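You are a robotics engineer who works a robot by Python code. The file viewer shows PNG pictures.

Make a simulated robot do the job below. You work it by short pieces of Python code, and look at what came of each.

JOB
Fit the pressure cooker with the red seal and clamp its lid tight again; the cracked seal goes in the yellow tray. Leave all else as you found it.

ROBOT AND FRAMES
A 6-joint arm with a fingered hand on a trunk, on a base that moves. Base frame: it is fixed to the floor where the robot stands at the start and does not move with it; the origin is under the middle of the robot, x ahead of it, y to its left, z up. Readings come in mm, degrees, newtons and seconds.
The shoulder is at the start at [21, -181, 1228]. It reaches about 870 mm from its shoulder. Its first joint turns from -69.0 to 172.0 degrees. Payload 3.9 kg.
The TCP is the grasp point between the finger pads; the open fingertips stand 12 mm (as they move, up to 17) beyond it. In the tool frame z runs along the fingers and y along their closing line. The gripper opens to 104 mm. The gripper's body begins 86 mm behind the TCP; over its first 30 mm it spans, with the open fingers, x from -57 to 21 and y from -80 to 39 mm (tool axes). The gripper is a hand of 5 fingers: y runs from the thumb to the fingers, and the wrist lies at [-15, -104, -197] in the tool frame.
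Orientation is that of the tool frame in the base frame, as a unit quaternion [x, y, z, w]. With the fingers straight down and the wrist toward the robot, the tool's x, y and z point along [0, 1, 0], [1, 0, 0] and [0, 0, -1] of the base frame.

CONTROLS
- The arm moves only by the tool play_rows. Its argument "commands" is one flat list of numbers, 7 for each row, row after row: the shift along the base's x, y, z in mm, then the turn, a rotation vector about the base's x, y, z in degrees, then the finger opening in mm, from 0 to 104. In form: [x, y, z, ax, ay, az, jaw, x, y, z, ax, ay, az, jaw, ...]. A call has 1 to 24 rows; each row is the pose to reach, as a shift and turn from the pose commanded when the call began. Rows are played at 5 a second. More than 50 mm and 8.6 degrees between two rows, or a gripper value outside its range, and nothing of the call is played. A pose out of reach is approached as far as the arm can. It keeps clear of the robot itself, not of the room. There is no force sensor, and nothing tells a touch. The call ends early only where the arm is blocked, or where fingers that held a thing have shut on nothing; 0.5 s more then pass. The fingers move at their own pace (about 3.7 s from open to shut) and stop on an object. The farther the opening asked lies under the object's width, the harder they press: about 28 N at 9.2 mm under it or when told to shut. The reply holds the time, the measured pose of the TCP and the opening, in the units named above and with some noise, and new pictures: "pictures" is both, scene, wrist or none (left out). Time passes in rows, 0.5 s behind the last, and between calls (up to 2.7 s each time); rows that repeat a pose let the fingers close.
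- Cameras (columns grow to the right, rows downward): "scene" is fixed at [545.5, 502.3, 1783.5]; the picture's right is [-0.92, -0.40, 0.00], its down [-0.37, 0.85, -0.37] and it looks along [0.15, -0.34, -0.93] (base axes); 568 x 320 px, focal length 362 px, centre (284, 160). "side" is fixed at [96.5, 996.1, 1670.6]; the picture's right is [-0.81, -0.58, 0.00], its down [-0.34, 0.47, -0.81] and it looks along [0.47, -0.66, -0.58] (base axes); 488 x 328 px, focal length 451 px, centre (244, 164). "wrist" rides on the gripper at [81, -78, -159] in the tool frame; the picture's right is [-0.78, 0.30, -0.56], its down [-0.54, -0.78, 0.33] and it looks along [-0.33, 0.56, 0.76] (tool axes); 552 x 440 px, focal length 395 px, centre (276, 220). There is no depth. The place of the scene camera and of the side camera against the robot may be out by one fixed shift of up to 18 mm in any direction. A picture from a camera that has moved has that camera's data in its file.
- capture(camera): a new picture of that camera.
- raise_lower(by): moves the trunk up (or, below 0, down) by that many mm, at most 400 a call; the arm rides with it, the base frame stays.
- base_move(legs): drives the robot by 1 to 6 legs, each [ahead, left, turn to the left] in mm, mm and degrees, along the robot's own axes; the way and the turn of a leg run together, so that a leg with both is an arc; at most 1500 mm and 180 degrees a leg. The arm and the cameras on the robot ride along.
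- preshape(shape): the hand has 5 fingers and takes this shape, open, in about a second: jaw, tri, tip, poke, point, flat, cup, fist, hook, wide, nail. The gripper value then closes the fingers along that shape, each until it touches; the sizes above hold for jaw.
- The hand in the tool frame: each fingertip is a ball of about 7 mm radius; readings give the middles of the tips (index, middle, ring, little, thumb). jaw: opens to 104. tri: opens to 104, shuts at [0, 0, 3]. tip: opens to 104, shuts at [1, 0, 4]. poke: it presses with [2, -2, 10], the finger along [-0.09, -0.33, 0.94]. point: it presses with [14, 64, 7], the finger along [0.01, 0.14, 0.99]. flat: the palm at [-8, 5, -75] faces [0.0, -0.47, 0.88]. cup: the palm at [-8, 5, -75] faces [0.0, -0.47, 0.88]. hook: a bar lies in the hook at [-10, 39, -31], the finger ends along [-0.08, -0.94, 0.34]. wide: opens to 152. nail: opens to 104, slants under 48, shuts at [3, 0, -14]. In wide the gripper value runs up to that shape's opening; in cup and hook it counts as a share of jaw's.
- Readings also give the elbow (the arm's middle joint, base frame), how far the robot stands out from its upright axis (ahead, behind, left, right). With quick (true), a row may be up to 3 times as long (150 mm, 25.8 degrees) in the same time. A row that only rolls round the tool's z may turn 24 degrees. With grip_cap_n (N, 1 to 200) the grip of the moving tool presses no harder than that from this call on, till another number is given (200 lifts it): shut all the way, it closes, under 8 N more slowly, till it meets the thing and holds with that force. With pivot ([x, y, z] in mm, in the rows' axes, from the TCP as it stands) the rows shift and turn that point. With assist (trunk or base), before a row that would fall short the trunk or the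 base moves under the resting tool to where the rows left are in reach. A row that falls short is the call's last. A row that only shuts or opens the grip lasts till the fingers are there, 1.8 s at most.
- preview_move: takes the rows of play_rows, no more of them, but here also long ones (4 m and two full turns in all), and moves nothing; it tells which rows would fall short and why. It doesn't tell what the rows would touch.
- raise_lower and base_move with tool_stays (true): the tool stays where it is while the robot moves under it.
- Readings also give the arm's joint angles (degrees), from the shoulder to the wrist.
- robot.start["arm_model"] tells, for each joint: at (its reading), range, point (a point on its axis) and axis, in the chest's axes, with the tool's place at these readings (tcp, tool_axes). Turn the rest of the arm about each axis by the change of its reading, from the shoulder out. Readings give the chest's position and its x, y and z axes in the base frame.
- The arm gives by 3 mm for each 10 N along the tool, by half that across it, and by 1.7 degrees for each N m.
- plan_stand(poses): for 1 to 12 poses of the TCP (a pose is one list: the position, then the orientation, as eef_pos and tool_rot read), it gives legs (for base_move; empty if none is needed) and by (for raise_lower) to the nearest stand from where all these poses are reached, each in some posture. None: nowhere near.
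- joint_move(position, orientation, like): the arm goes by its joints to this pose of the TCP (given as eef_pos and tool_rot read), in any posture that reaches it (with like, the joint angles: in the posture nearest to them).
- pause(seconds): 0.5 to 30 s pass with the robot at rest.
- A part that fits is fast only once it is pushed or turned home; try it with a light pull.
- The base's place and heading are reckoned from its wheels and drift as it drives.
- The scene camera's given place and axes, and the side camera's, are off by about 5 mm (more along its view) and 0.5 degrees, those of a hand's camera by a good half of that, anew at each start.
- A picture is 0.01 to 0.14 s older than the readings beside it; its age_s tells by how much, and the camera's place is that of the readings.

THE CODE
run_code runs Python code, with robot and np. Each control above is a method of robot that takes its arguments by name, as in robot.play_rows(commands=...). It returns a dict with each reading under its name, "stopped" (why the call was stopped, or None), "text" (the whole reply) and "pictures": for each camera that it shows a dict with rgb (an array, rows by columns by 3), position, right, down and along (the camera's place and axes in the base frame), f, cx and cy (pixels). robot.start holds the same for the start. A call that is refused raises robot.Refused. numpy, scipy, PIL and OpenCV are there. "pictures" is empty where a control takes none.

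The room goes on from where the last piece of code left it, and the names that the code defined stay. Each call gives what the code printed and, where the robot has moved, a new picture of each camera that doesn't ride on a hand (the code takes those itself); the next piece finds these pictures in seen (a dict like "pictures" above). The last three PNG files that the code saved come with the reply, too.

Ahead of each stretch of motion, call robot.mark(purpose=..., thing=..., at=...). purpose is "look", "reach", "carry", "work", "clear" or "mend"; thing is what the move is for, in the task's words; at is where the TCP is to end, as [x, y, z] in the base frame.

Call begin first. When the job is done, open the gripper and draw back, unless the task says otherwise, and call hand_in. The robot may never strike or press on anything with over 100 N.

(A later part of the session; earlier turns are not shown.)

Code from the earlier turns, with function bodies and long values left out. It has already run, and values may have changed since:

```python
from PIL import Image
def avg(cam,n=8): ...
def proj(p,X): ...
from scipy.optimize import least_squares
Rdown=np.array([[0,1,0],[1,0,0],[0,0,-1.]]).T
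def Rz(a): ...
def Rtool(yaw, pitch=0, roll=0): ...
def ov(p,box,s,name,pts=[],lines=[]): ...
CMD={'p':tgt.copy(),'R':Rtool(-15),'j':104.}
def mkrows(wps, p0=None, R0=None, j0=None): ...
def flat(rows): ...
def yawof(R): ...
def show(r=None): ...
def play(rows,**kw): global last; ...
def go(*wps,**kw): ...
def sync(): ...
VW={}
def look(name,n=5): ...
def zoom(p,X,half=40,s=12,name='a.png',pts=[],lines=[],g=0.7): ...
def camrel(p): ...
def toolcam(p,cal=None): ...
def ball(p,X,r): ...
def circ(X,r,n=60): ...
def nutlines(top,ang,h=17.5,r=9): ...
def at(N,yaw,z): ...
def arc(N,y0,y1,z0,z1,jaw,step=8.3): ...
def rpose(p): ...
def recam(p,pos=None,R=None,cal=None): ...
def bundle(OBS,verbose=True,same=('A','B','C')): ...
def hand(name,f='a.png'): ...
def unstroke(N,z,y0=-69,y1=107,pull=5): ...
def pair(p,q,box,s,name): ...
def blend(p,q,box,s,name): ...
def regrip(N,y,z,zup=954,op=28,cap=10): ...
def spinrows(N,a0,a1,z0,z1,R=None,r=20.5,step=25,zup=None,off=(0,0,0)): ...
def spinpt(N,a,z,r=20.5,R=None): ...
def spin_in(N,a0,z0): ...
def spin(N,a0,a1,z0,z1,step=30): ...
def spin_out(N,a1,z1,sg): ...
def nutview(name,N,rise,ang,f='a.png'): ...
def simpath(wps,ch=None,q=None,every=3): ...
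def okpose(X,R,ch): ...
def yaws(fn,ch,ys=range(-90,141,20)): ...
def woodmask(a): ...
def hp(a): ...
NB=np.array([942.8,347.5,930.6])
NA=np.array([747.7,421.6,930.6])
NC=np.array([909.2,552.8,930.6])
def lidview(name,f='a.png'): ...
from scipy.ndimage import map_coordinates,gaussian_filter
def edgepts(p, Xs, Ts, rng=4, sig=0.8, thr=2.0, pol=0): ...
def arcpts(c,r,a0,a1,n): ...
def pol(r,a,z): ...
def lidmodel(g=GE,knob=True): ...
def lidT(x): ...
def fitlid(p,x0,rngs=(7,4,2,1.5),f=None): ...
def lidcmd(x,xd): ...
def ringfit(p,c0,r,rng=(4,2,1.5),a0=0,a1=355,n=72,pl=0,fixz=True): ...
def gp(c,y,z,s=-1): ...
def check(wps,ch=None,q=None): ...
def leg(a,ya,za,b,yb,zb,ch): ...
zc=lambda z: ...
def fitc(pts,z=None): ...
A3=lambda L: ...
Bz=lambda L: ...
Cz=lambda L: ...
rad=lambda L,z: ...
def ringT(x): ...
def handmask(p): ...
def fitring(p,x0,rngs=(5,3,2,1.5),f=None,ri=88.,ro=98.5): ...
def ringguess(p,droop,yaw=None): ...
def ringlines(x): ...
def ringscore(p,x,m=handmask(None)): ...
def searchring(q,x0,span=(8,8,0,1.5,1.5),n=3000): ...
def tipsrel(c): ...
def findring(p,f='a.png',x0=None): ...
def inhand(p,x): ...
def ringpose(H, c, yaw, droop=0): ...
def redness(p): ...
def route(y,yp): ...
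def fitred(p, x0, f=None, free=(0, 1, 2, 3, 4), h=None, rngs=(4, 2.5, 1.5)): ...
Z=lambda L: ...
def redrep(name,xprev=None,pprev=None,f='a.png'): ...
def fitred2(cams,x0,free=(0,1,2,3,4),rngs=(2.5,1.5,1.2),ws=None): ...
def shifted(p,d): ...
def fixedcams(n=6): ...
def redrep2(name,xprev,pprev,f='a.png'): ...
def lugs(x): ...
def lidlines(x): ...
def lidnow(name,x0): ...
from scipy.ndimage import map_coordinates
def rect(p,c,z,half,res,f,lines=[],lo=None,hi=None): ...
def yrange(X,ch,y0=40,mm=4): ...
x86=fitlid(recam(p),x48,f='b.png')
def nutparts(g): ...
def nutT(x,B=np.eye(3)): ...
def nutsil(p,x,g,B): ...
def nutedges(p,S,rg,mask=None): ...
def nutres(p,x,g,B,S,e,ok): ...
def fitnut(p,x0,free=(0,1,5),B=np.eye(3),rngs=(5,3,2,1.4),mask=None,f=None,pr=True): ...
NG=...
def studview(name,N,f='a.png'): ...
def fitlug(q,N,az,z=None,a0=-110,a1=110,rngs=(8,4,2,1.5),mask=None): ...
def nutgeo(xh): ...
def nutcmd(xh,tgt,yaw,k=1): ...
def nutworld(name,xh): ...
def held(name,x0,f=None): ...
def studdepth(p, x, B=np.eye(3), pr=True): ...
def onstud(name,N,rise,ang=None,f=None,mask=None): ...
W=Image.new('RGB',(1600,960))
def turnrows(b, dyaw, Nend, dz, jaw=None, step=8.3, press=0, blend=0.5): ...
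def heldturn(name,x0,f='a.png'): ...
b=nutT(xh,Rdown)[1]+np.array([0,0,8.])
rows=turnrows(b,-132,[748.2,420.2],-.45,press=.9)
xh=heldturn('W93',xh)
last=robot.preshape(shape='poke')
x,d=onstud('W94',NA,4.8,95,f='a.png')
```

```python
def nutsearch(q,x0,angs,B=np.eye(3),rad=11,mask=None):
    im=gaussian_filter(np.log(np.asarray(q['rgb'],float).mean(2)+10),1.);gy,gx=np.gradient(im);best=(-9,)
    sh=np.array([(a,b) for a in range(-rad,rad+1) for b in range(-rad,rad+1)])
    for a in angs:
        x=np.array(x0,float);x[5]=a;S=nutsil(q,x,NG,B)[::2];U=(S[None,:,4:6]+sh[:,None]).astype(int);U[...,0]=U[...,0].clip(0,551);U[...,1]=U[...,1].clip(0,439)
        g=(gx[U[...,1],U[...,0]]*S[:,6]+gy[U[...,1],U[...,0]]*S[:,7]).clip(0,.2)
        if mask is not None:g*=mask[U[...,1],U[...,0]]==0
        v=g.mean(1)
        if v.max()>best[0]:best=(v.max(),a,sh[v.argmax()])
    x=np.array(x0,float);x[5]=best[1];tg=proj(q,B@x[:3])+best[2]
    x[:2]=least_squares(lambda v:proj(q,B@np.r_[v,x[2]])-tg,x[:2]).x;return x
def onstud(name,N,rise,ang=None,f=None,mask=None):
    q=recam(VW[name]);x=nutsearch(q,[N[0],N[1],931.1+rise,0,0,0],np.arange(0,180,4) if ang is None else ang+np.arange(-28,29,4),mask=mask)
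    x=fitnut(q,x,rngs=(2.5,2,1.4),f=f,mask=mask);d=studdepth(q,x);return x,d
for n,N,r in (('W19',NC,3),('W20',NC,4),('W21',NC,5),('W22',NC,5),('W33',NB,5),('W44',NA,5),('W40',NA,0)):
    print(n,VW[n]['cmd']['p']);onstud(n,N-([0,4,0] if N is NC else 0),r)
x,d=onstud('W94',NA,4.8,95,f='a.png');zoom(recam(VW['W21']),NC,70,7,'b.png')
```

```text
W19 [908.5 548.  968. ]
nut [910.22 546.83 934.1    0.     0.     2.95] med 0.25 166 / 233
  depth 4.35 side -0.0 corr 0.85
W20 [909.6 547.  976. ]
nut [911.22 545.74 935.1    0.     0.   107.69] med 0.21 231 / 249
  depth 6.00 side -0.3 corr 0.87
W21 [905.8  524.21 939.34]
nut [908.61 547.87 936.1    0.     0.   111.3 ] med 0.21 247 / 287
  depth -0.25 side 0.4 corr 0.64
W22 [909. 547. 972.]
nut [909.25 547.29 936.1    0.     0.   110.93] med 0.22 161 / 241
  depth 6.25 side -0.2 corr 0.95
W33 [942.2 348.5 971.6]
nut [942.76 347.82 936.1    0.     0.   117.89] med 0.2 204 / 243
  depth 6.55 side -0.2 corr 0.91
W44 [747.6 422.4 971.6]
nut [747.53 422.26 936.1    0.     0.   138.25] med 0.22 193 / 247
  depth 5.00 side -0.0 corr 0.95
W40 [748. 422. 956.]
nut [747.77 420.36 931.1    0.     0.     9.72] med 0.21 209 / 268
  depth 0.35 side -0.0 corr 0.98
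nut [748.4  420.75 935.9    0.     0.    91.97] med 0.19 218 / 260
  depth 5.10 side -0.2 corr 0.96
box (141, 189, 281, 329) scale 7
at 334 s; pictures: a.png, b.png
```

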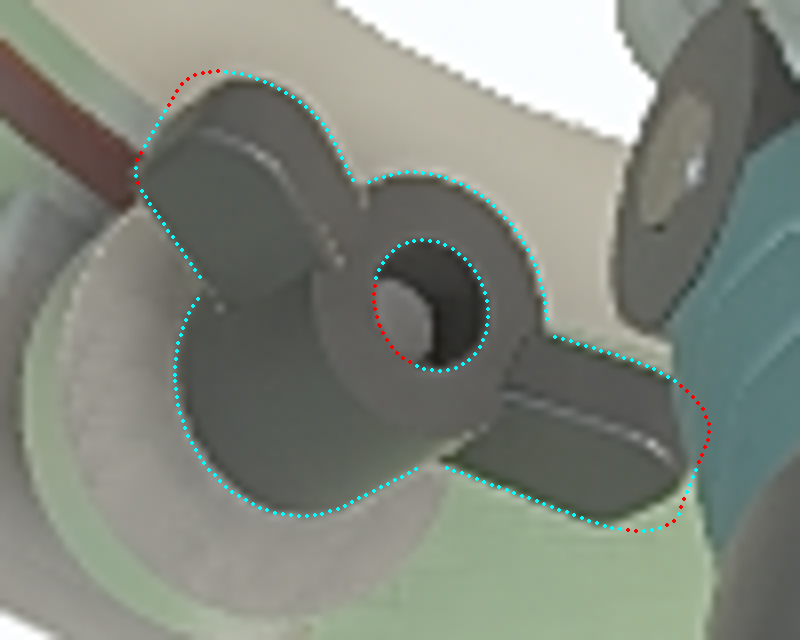

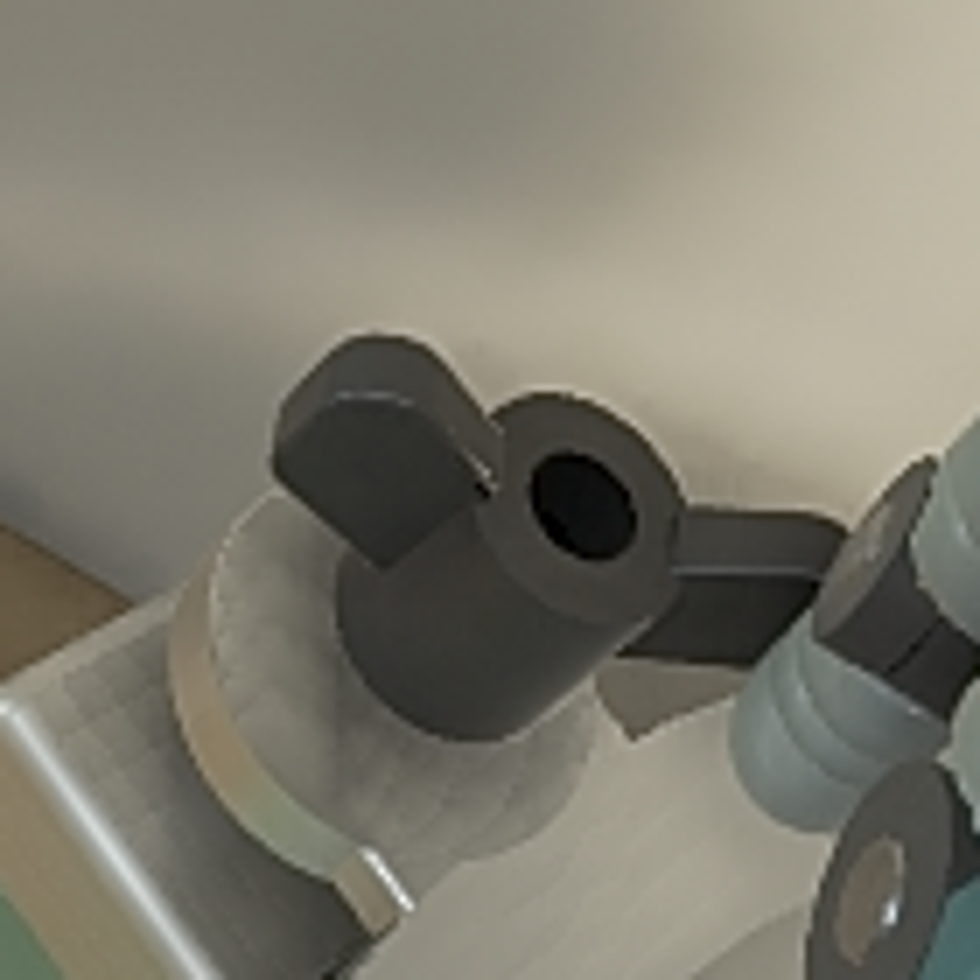

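```python
SA=np.array([748.5,420.8,930.6]);R=Rtool(18,15)
def spinrows(N,R,a0,a1,z0,z1,step=30):
    n=int(np.ceil(abs(a1-a0)/step))
    return [(spinpt(N,a,z,R=R),R,CMD['j']) for a,z in zip(np.linspace(a0,a1,n+1)[1:],np.linspace(z0,z1,n+1)[1:])]
rows=mkrows([(spinpt(SA,10,956,R=R),R,None,20),(spinpt(SA,0,935,R=R),R,None,11)])+spinrows(SA,R,0,-1150,935,931.3)
print(len(rows));print(robot.preview_move(commands=flat(rows[:24]))['text'])
robot.mark(purpose='work',thing='wing nut',at=rows[-1][0].tolist())
play(rows)
look('W95',10);x,d=onstud('W95',SA,1.,77,f='a.png');print(last['eef_pos']-CMD['p'])
```

```text
43
every row is in reach
fingertips at the last pose, as now bent (base frame): [[741.0, 439.0, 933.0], [722.0, 421.0, 979.0], [723.0, 405.0, 984.0], [725.0, 390.0, 986.0], [722.0, 441.0, 973.0]]
t 343.3 pos [754.9, 400.0, 932.8] yaw 18.0 tilt [14.    4.57] open 0.1 q [-1.2, 10.0, 0.0, 109.9, -13.0, -61.5, 28.5] stopped None 
   tips [[2.7, 1.0, 3.2], [-9.2, -4.4, -47.8], [-25.2, -7.1, -54.5], [-37.3, -9.0, -61.4], [5.1, -3.0, -40.9]]
nut [748.25 422.07 932.1    0.     0.    79.76] med 0.24 269 / 311
  depth 1.05 side -0.0 corr 0.98
[-0.38  1.06 -1.54]
at 343 s; pictures: scene, side, a.png
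```

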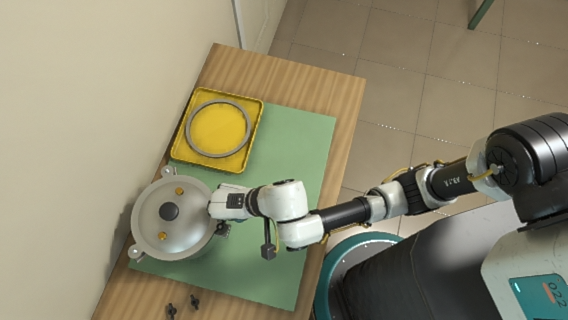

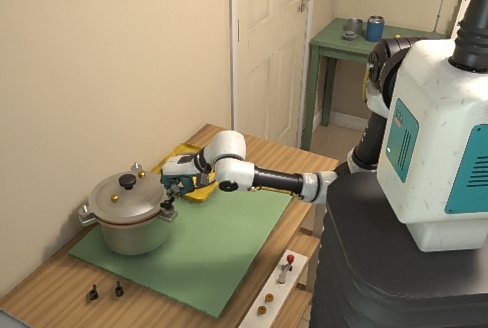

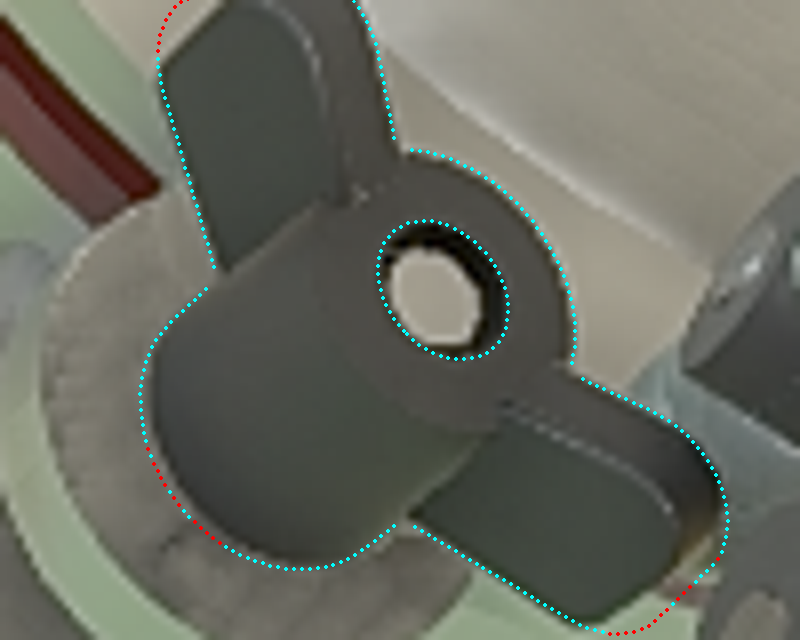

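```python
R=CMD['R']
rows=spinrows(SA,R,-1150,-1270,931.3,931.)+[(spinpt(SA,-1265,935,R=R),R,0),(spinpt(SA,-1255,949,R=R),R,0)]
play(rows)
robot.mark(purpose='reach',thing='wing nut',at=[SA[0],SA[1],928])
go(([746,421,968],Rtool(34,5),None,12))
last=robot.preshape(shape='tri');show();CMD['j']=104
look('W96',10);x,d=onstud('W96',SA,.3,140,f='a.png');print(last['eef_pos']-CMD['p'])
for n in ('W6','W7','W30','W31','W38','W39','W41','W42'):print(n,VW[n]['cmd']['p'],round(yawof(VW[n]['cmd']['R'])),np.array(VW[n]['r']['fingertips'])[[0,1,4]].tolist())
W=Image.new('RGB',(1600,800))
for i,n in enumerate(('W6','W7','W30','W31','W38','W39','W41','W42')):W.paste(zoom(toolcam(VW[n]),[0,-2,4],50,4,None),(i%4*400,i//4*400))
W.save('b.png')
```

```text
t 345.1 pos [725.7, 418.4, 952.1] yaw 18.0 tilt [14.    4.57] open 0.1 q [-1.0, 2.7, 0.0, 114.7, -17.7, -65.6, 24.1] stopped None 
   tips [[2.7, 1.0, 3.2], [-9.2, -4.4, -47.8], [-25.2, -7.1, -54.5], [-37.3, -9.0, -61.4], [5.1, -3.0, -40.9]]
t 346.2 pos [743.9, 420.7, 966.3] yaw 33.7 tilt [4.02 2.66] open 0.1 q [7.0, 15.1, 0.0, 114.2, 7.8, -79.4, 12.3] stopped None 
   tips [[2.9, -1.4, 3.3], [-9.2, -4.4, -47.8], [-25.2, -7.1, -54.5], [-37.3, -9.0, -61.4], [5.1, -3.0, -40.9]]
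t 347.1 pos [743.8, 420.6, 966.5] yaw 33.7 tilt [4.02 2.66] open 97.4 q [6.9, 15.1, 0.0, 114.2, 7.8, -79.2, 12.4] stopped None 
   tips [[7.9, 53.9, 3.9], [-8.7, 55.6, 3.8], [-25.2, -7.1, -54.5], [-37.3, -9.0, -61.4], [1.0, -56.1, 2.9]]
nut [747.43 419.7  931.4    0.     0.   142.74] med 0.21 209 / 234
  depth 0.75 side -0.0 corr 0.98
[-2.2 -0.4 -1.5]
W6 [911.5 551.  929. ] -68 [[8.9, 8.9, 3.2], [-9.2, 6.7, 2.6], [0.5, -14.8, 1.9]]
W7 [913.83 551.32 929.5 ] 20 [[10.1, 10.5, 4.8], [-9.3, 4.1, 1.8], [-1.3, -13.0, 2.4]]
W30 [945.37 348.5  927.3 ] -66 [[11.2, 5.4, 5.3], [-8.6, 6.5, 2.8], [1.2, -16.4, 3.3]]
W31 [946.13 351.11 927.6 ] 8 [[11.6, -0.1, 4.3], [-4.8, 8.0, 4.4], [-12.1, -11.0, 1.0]]
W38 [747.86 424.57 926.8 ] 88 [[9.1, 7.1, 2.6], [-8.3, 10.1, 3.7], [0.8, -14.3, 2.1]]
W39 [746.64 423.9  927.  ] 124 [[9.1, 8.2, 3.9], [-9.1, 6.0, 2.9], [8.2, -13.9, 1.9]]
W41 [747.3  419.19 927.  ] -64 [[8.9, 11.6, 3.8], [-9.8, 3.9, 2.0], [0.0, -14.0, 2.0]]
W42 [750.37 421.41 927.3 ] 20 [[8.5, 10.3, 4.6], [-8.9, 3.8, 3.1], [-5.5, -11.6, 1.1]]
box (211, 250, 311, 350) scale 4
box (211, 250, 311, 350) scale 4
box (211, 250, 311, 350) scale 4
box (211, 250, 311, 350) scale 4
box (211, 250, 311, 350) scale 4
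box (211, 250, 311, 350) scale 4
box (211, 250, 311, 350) scale 4
box (211, 250, 311, 350) scale 4
at 348 s; pictures: scene, side, a.png, b.png
```

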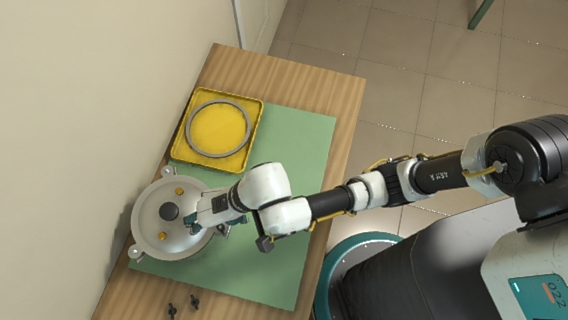

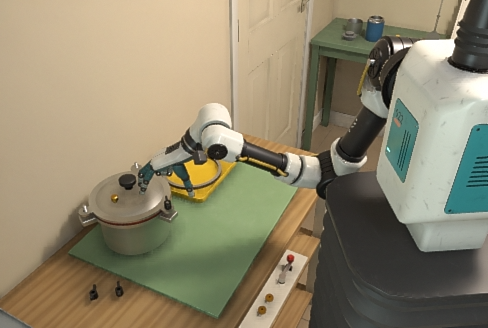

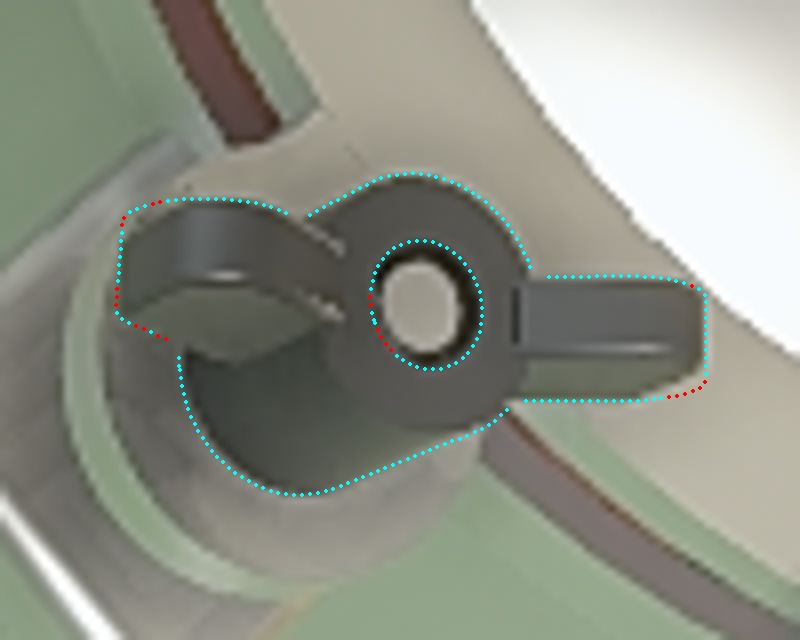

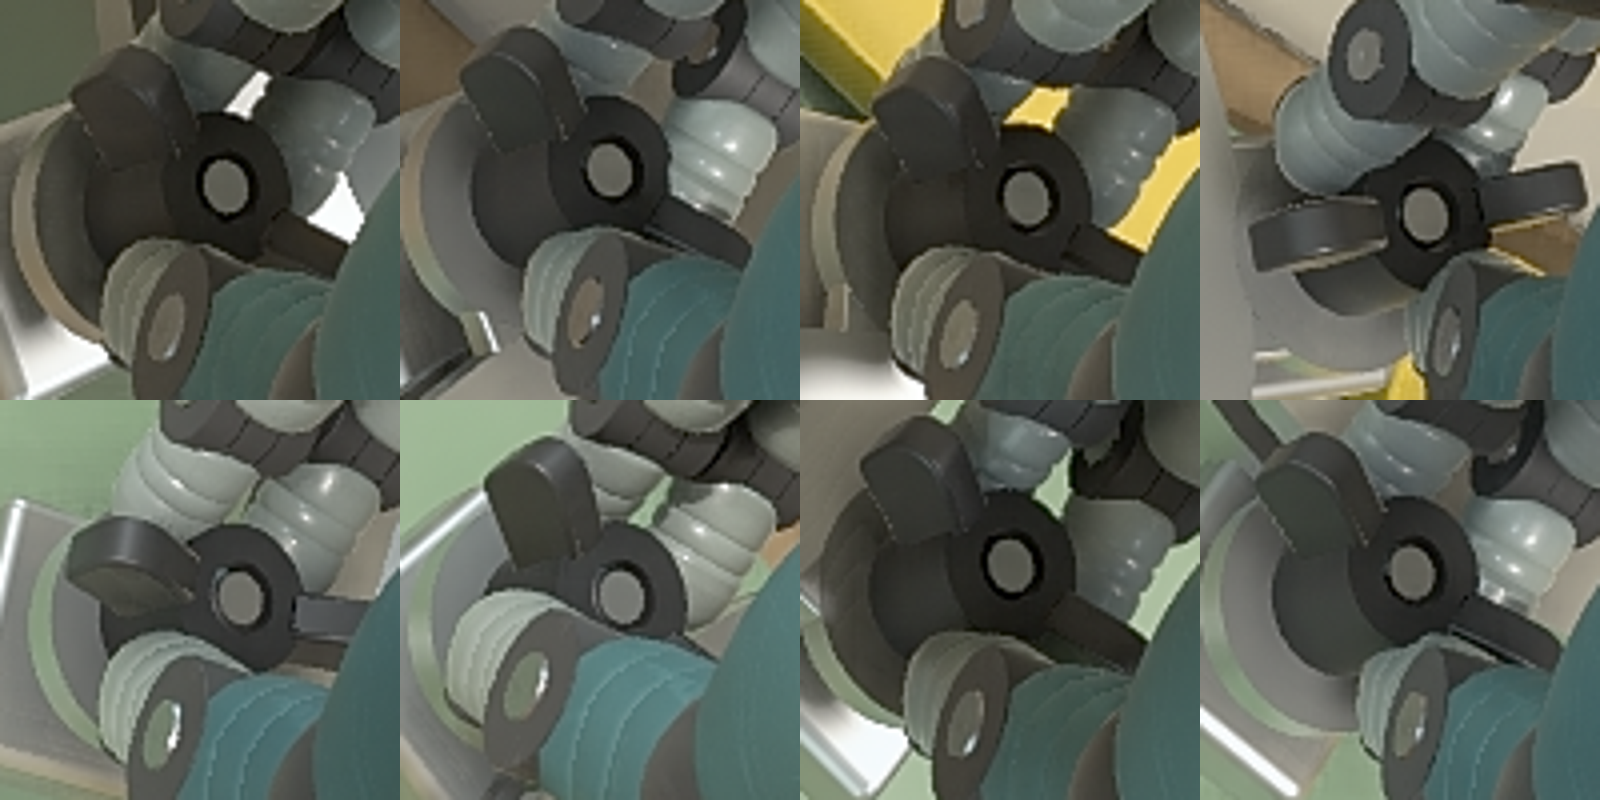

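```python
NO=np.array([-3,-2.2,0.]);N=np.array([749.3,420.3])
go((at(N,29,948),29,28,10),(at(N,29,928.3),None,None,7),(None,None,0),(None,None,0),grip_cap_n=14)
def gripview(name,ang,f='a.png',up_=3.3):
    p=look(name,8);q=toolcam(p);x=nutsearch(q,[-2,-3,up_,0,0,0],ang+np.arange(-32,33,4),B=Rdown,rad=14)
    x=fitnut(q,x,B=Rdown,rngs=(2.5,2,1.4),f='');studdepth(q,x,Rdown)
    pos,R=rpose(p);print('WING %.1f'%((yawof(R)+x[5])%180),'nut at',pos+R@Rdown@x[:3],'read-cmd',last['eef_pos']-CMD['p'])
    W=Image.new('RGB',(1440,640));W.paste(fitnut.im,(0,0));q2=dict(q);q2['rgb']=255*(q['rgb']/255)**.6;W.paste(ov(q2,(185,215,345,375),4,None),(800,0));W.save(f);return x
xg=gripview('W97',114)
rows=arc(np.array([748.8,420.3]),29,-62,928,926.5,0);print(robot.preview_move(commands=flat(rows))['text'])
```

```text
t 352.8 pos [748.0, 422.5, 927.4] yaw 29.1 tilt [-0.41 -0.02] open 16.4 q [9.0, 11.8, 0.0, 105.8, 3.7, -78.9, 14.1] stopped None 
   tips [[7.5, 10.1, 1.3], [-10.1, 13.0, 1.0], [-25.5, -5.0, -64.9], [-36.9, -6.0, -69.9], [1.7, -13.0, 1.7]]
nut [  0.52  -2.69   3.3    0.     0.   108.44] med 0.19 179 / 262
  depth 0.60 side -0.0 corr 0.97
WING 137.5 nut at [749.78 420.4  930.69] read-cmd [-1.77 -1.49 -0.9 ]
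every row is in reach
fingertips at the last pose, as now bent (base frame): [[764.0, 415.0, 924.0], [749.0, 404.0, 924.0], [728.0, 413.0, 991.0], [717.0, 408.0, 996.0], [747.0, 432.0, 924.0]]
at 353 s; pictures: scene, side, a.png
```

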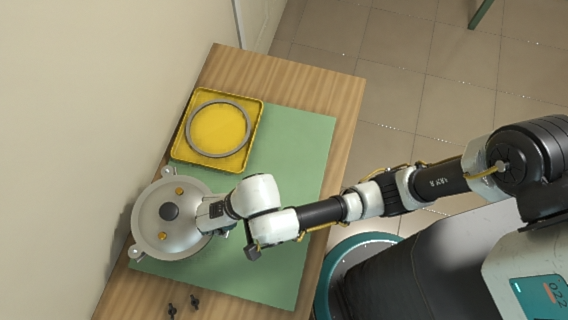

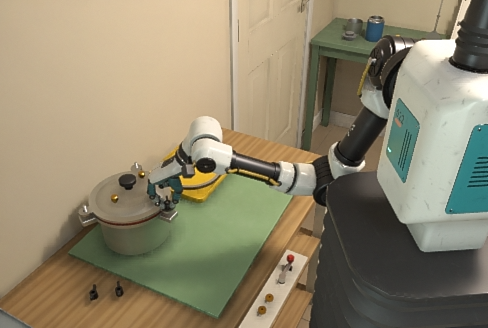

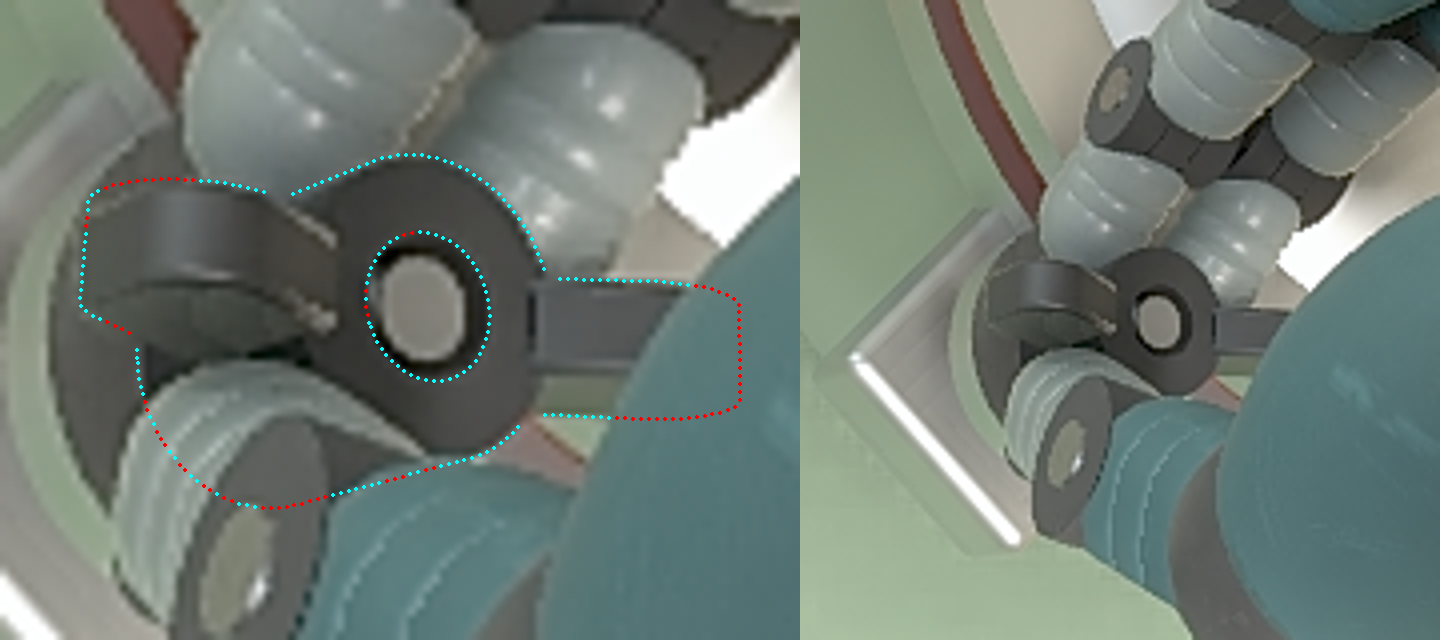

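```python
robot.mark(purpose='work',thing='wing nut',at=rows[-1][0].tolist())
play(rows,grip_cap_n=14)
xg=gripview('W98',114)
```

```text
t 355.6 pos [751.6, 422.1, 926.9] yaw -62.0 tilt [-0.17  0.19] open 16.8 q [28.8, -3.3, 0.0, 72.5, -40.5, -107.2, 94.1] stopped None 
   tips [[7.5, 10.1, 1.3], [-10.1, 13.0, 1.0], [-26.4, -4.8, -65.7], [-37.3, -5.3, -70.9], [1.7, -13.0, 1.7]]
nut [  0.86  -3.66   3.3    0.     0.   109.6 ] med 0.2 197 / 261
  depth 0.30 side -0.0 corr 0.97
WING 47.6 nut at [748.78 419.61 930.2 ] read-cmd [-0.88  2.33  0.4 ]
at 356 s; pictures: scene, side, a.png
```

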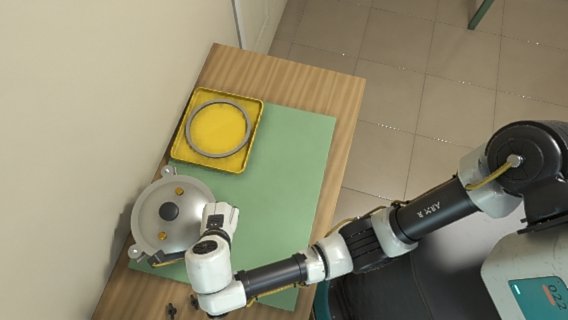

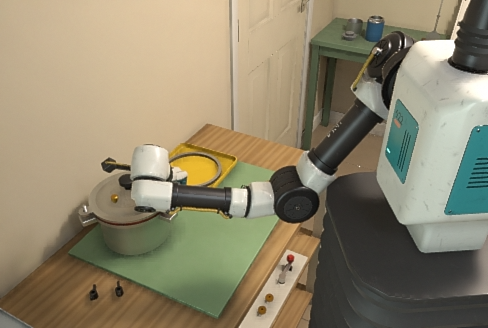

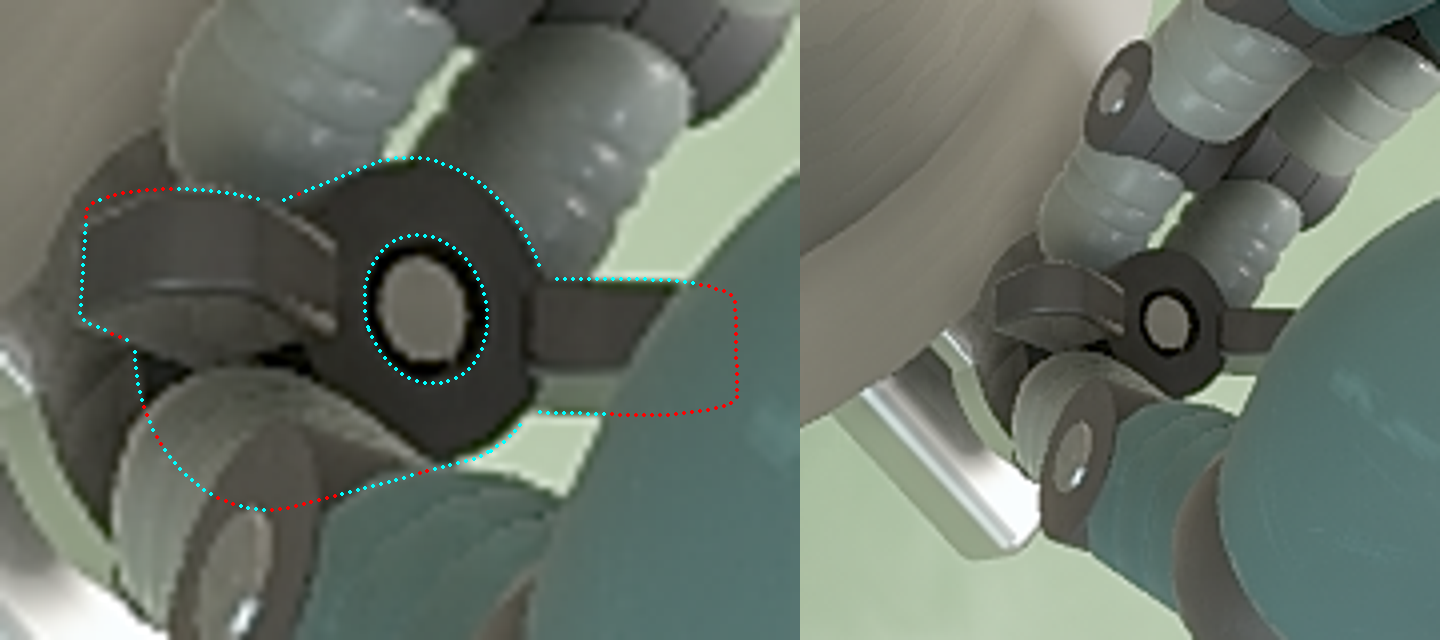

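```python
N=np.array([749.0,420.3])
regrip(N,113,928,zup=953,op=28,cap=20)
xg=gripview('W99',114)
```

```text
t 361.9 pos [746.5, 420.9, 927.6] yaw 112.7 tilt [-0.2  -0.16] open 9.6 q [24.3, 27.4, 0.0, 86.0, 62.2, -97.4, -65.0] stopped None 
   tips [[7.7, 4.8, 4.6], [-9.8, 10.1, 2.8], [-24.0, -7.8, -61.6], [-35.6, -6.9, -67.1], [0.3, -16.0, 2.2]]
nut [ -1.81  -3.69   3.3    0.     0.   113.17] med 0.3 170 / 260
  depth 0.40 side -0.0 corr 0.96
WING 46.0 nut at [750.61 420.67 930.89] read-cmd [ 1.12 -0.25 -0.4 ]
at 362 s; pictures: scene, side, a.png
```

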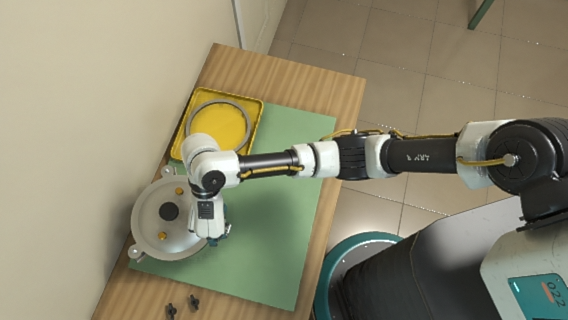

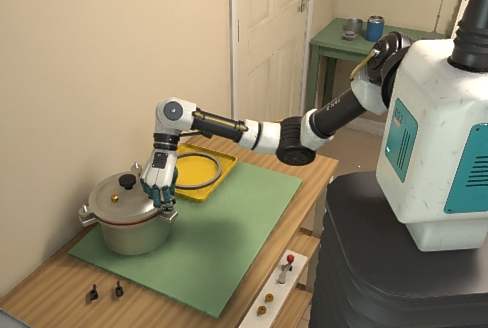

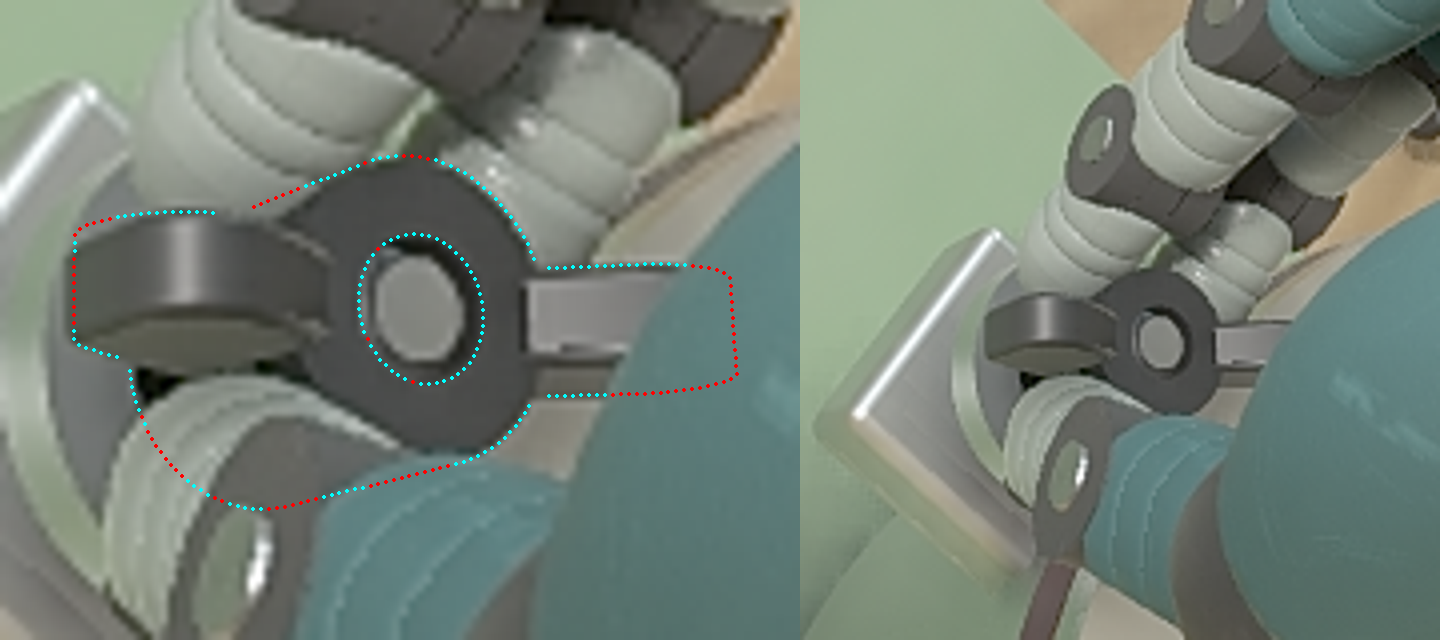

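```python
PREF=avg('side',8)
def potmove(pts=None):
    # shift of the pot's left bracket and of its foot in the side picture against PREF, in mm
    p=avg('side',6);out=[]
    for (x0,y0,x1,y1) in ((76,212,98,230),(100,232,160,258)):
        a=PREF['rgb'][y0:y1,x0:x1].mean(2);B=p['rgb'].mean(2);yy,xx=np.mgrid[y0:y1,x0:x1]
        hp=lambda a:(a-gaussian_filter(a,2))/a.mean()
        s=least_squares(lambda v:(hp(map_coordinates(B,[yy+v[1],xx+v[0]],order=3))-hp(a)).ravel(),[0.01,0.01],diff_step=None,loss='soft_l1',f_scale=.02);out.append(np.round(s.x*2.6,1))
    print('pot shift in side picture (mm)',*out)
N=np.array([749.3,420.4])
play(arc(N,113,78,928,927.8,0,step=7),grip_cap_n=20)
xg=gripview('W100',120);potmove()
```

```text
t 363.4 pos [746.4, 424.0, 927.0] yaw 77.7 tilt [-0.09  0.24] open 7.9 q [12.5, 27.5, 0.0, 101.1, 47.8, -79.9, -29.4] stopped None 
   tips [[9.1, 4.6, 2.8], [-9.1, 10.0, 4.3], [-24.7, -4.5, -65.6], [-36.7, -5.1, -70.8], [-0.7, -16.4, 3.0]]
nut [ -2.28  -3.42   3.3    0.     0.   116.4 ] med 0.36 197 / 259
  depth 0.30 side -0.0 corr 0.95
WING 14.2 nut at [749.27 421.04 930.29] read-cmd [-0.42  0.82 -0.8 ]
pot shift in side picture (mm) [-0. -0.] [-0.   0.1]
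at 363 s; pictures: scene, side, a.png
```

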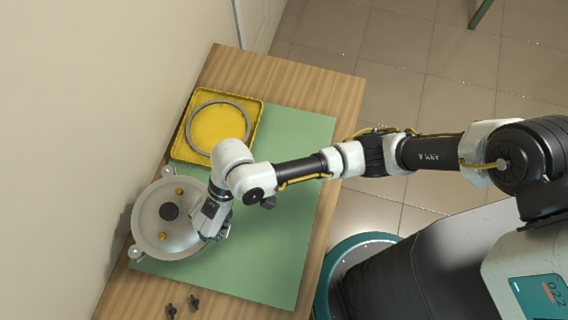

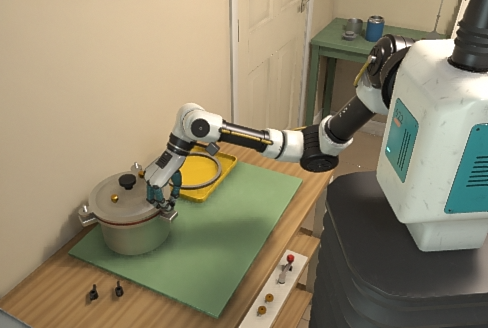

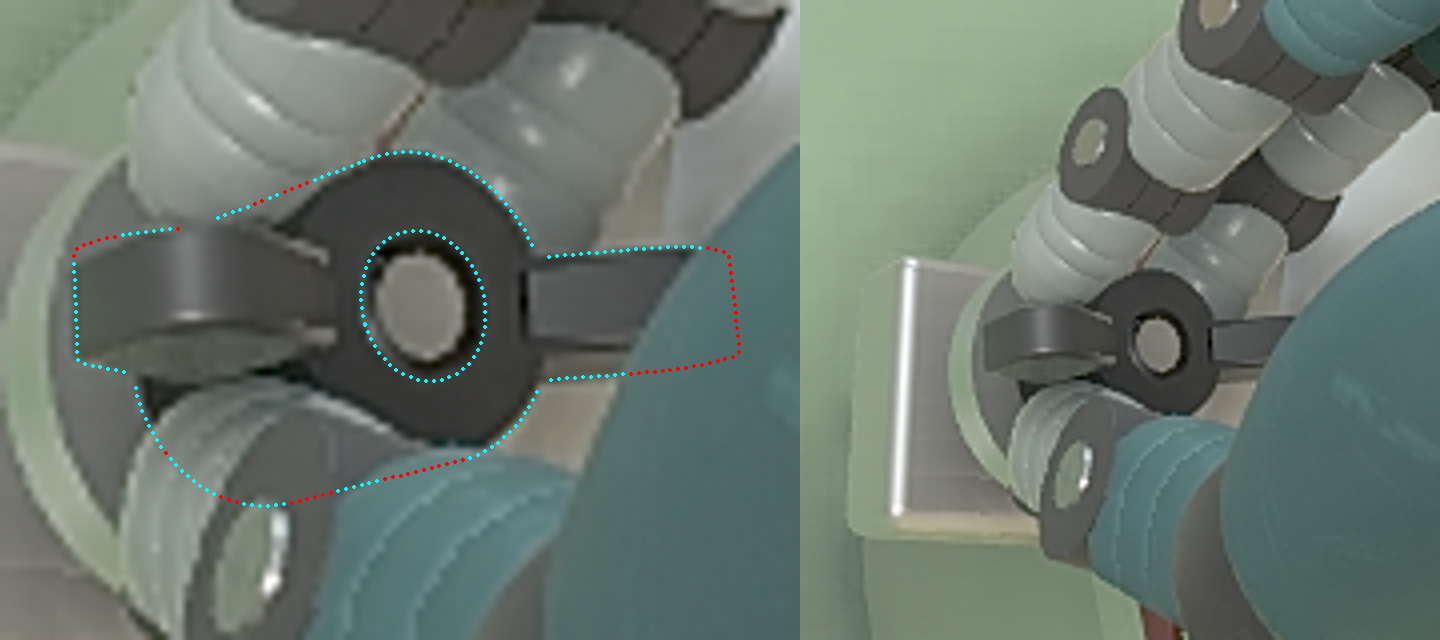

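```python
play(arc(N,78,62,927.8,927.8,0,step=5.5),grip_cap_n=22)
xg=gripview('W101',122);potmove()
```

```text
t 364.5 pos [746.8, 424.2, 928.1] yaw 62.1 tilt [-0.14 -0.08] open 7.0 q [9.9, 23.6, 0.0, 104.8, 34.5, -77.5, -14.1] stopped None 
   tips [[7.0, 4.6, 3.7], [-6.4, 9.4, 4.1], [-24.7, -4.5, -65.6], [-36.7, -5.1, -70.8], [-0.7, -16.4, 3.0]]
nut [ -2.73  -4.18   3.3    0.     0.   119.06] med 0.33 169 / 258
  depth 0.20 side -0.1 corr 0.97
WING 1.1 nut at [749.22 419.83 931.4 ] read-cmd [-0.88  0.45  0.3 ]
pot shift in side picture (mm) [-0.1 -0. ] [0.2 0.2]
at 365 s; pictures: scene, side, a.png
```

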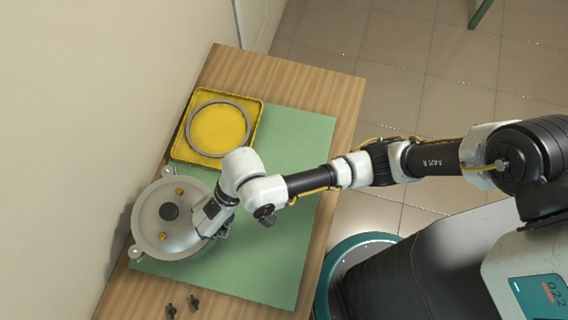

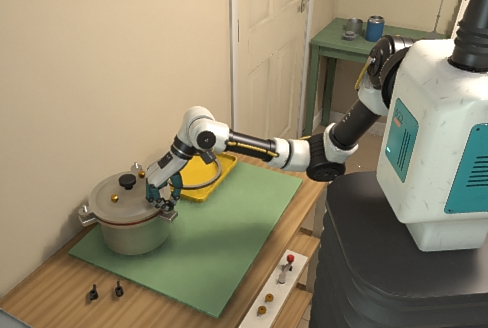

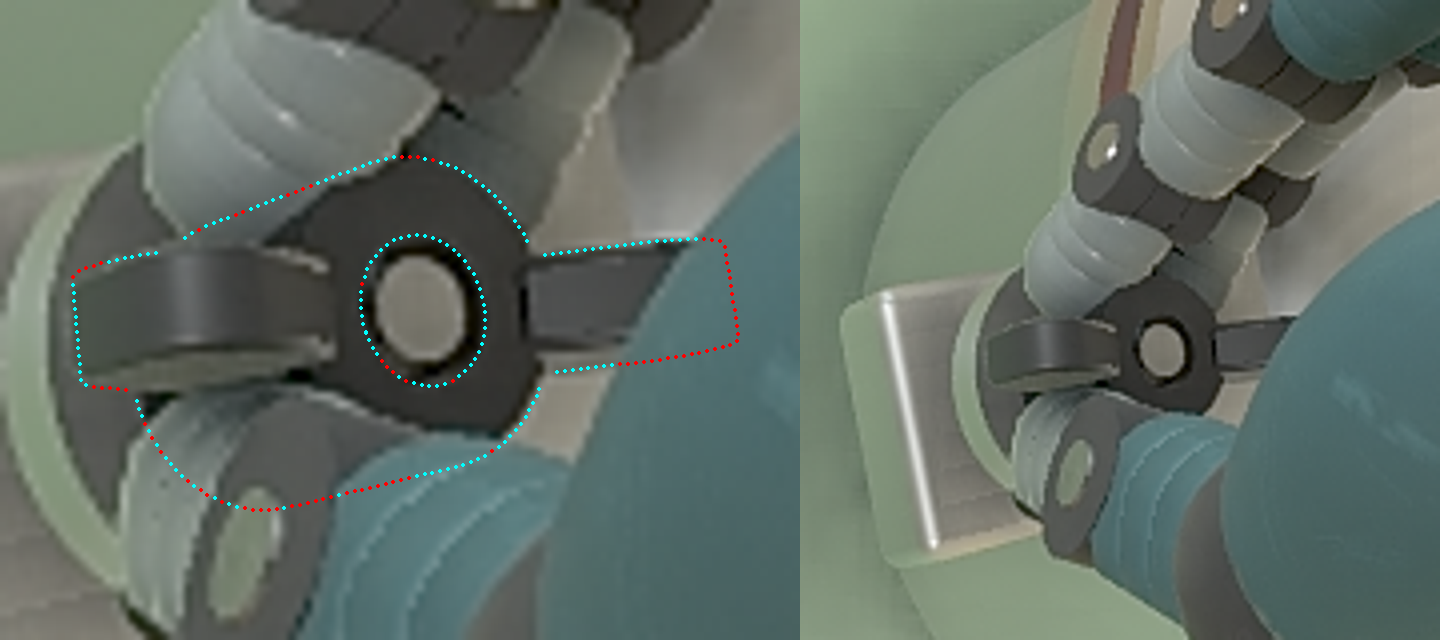

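```python
play(arc(N,62,44,927.8,927.8,0,step=6),grip_cap_n=22)
xg=gripview('W102',126);potmove()
```

```text
t 365.6 pos [747.6, 425.0, 926.1] yaw 43.9 tilt [-0.27  0.24] open 7.8 q [8.5, 17.6, 0.0, 106.5, 17.9, -77.1, 2.1] stopped None 
   tips [[9.6, 3.6, 3.6], [-10.0, 10.1, 2.6], [-24.7, -4.5, -65.6], [-36.7, -5.1, -70.8], [2.3, -14.4, 2.1]]
nut [-1.58 -4.06  3.3   0.    0.   99.39] med 0.26 166 / 271
  depth 0.10 side -0.0 corr 0.96
WING 143.4 nut at [749.29 420.97 929.38] read-cmd [-1.2   0.91 -1.7 ]
pot shift in side picture (mm) [-0.1 -0. ] [0.1 0.2]
at 366 s; pictures: scene, side, a.png
```

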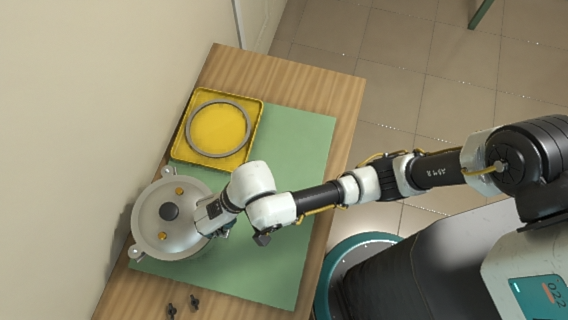

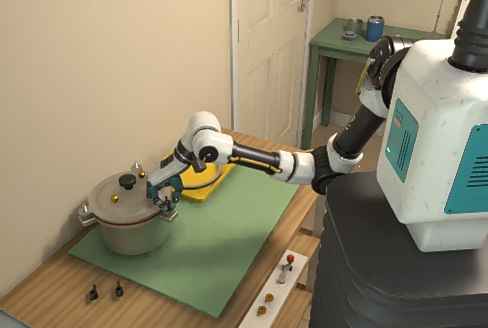

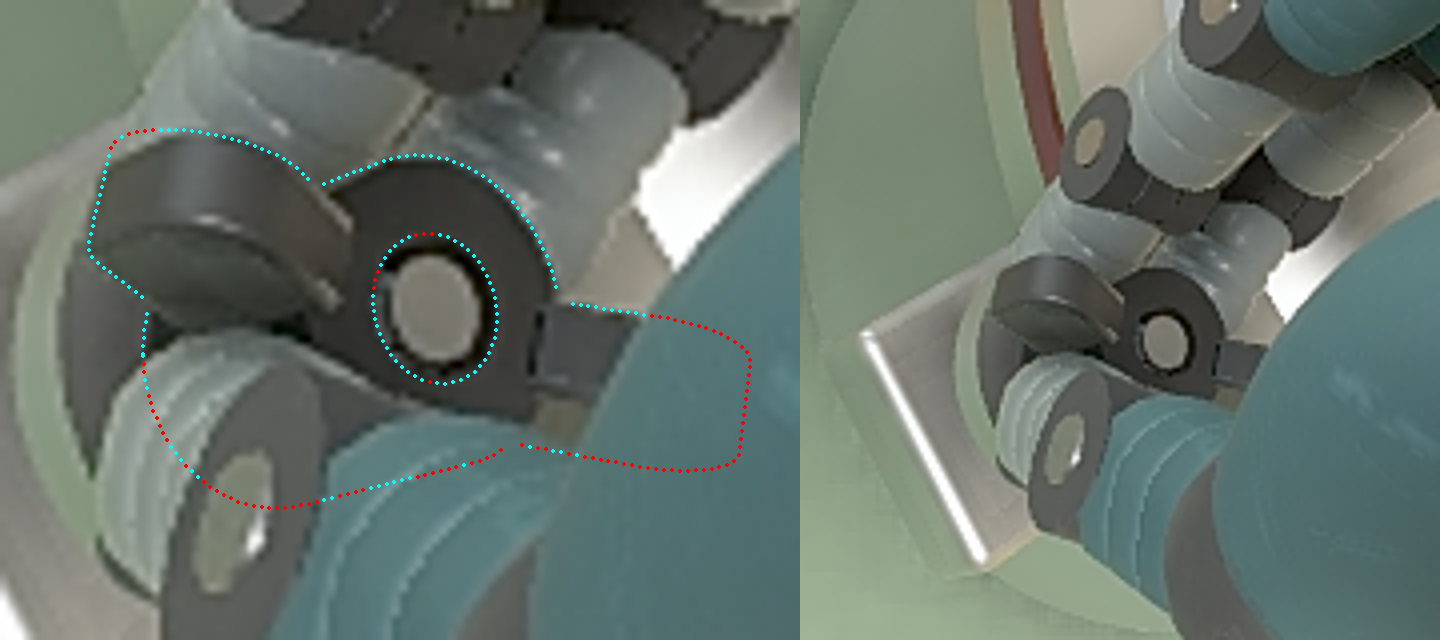

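```python
W=Image.new('RGB',(1600,1200))
for i,(n,a) in enumerate((('W6',78),('W7',72),('W30',76),('W38',100),('W39',66),('W41',74),('W42',70),('W97',108),('W98',110),('W100',116),('W101',119),('W102',99))):
    q=toolcam(VW[n]);x=nutsearch(q,[-2,-1,3.3,0,0,0],a+np.arange(-16,17,4),B=Rdown,rad=14);x=fitnut(q,x,B=Rdown,rngs=(2.5,2,1.4),pr=False);d=studdepth(q,x,Rdown,pr=False)
    print(n,'wing %.1f depth %.2f'%((yawof(rpose(VW[n])[1])+x[5])%180,d))
    u,v=proj(q,Rdown@x[:3]);q2=dict(q);q2['rgb']=255*(q['rgb']/255)**.6;W.paste(ov(q2,(int(u)-14,int(v)-14,int(u)+14,int(v)+14),400/28,None),(i%4*400,i//4*400))
W.save('a.png')
Fn=fixedcams(10);W=Image.new('RGB',(1215,1400))
W.paste(ov(VW['W85']['F'][1],(60,165,195,242),9,None),(0,0));W.paste(ov(Fn[1],(60,165,195,242),9,None),(0,700));W.save('b.png')
q=recam(VW['W102']);q['rgb']=255*(q['rgb']/255)**.7;ov(q,(60,40,400,400),3,'c.png',lines=lidlines(x86))
```

```text
W6 wing 8.7 depth 0.40
W7 wing 95.3 depth 0.75
W30 wing 10.5 depth 0.40
W38 wing 9.7 depth 0.55
W39 wing 10.1 depth 0.45
W41 wing 9.6 depth 0.45
W42 wing 98.9 depth 0.80
W97 wing 137.5 depth 0.60
W98 wing 47.6 depth 0.30
W100 wing 14.2 depth 0.30
W101 wing 1.7 depth 0.20
W102 wing 143.4 depth 0.10
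at 366 s; pictures: a.png, b.png, c.png
```

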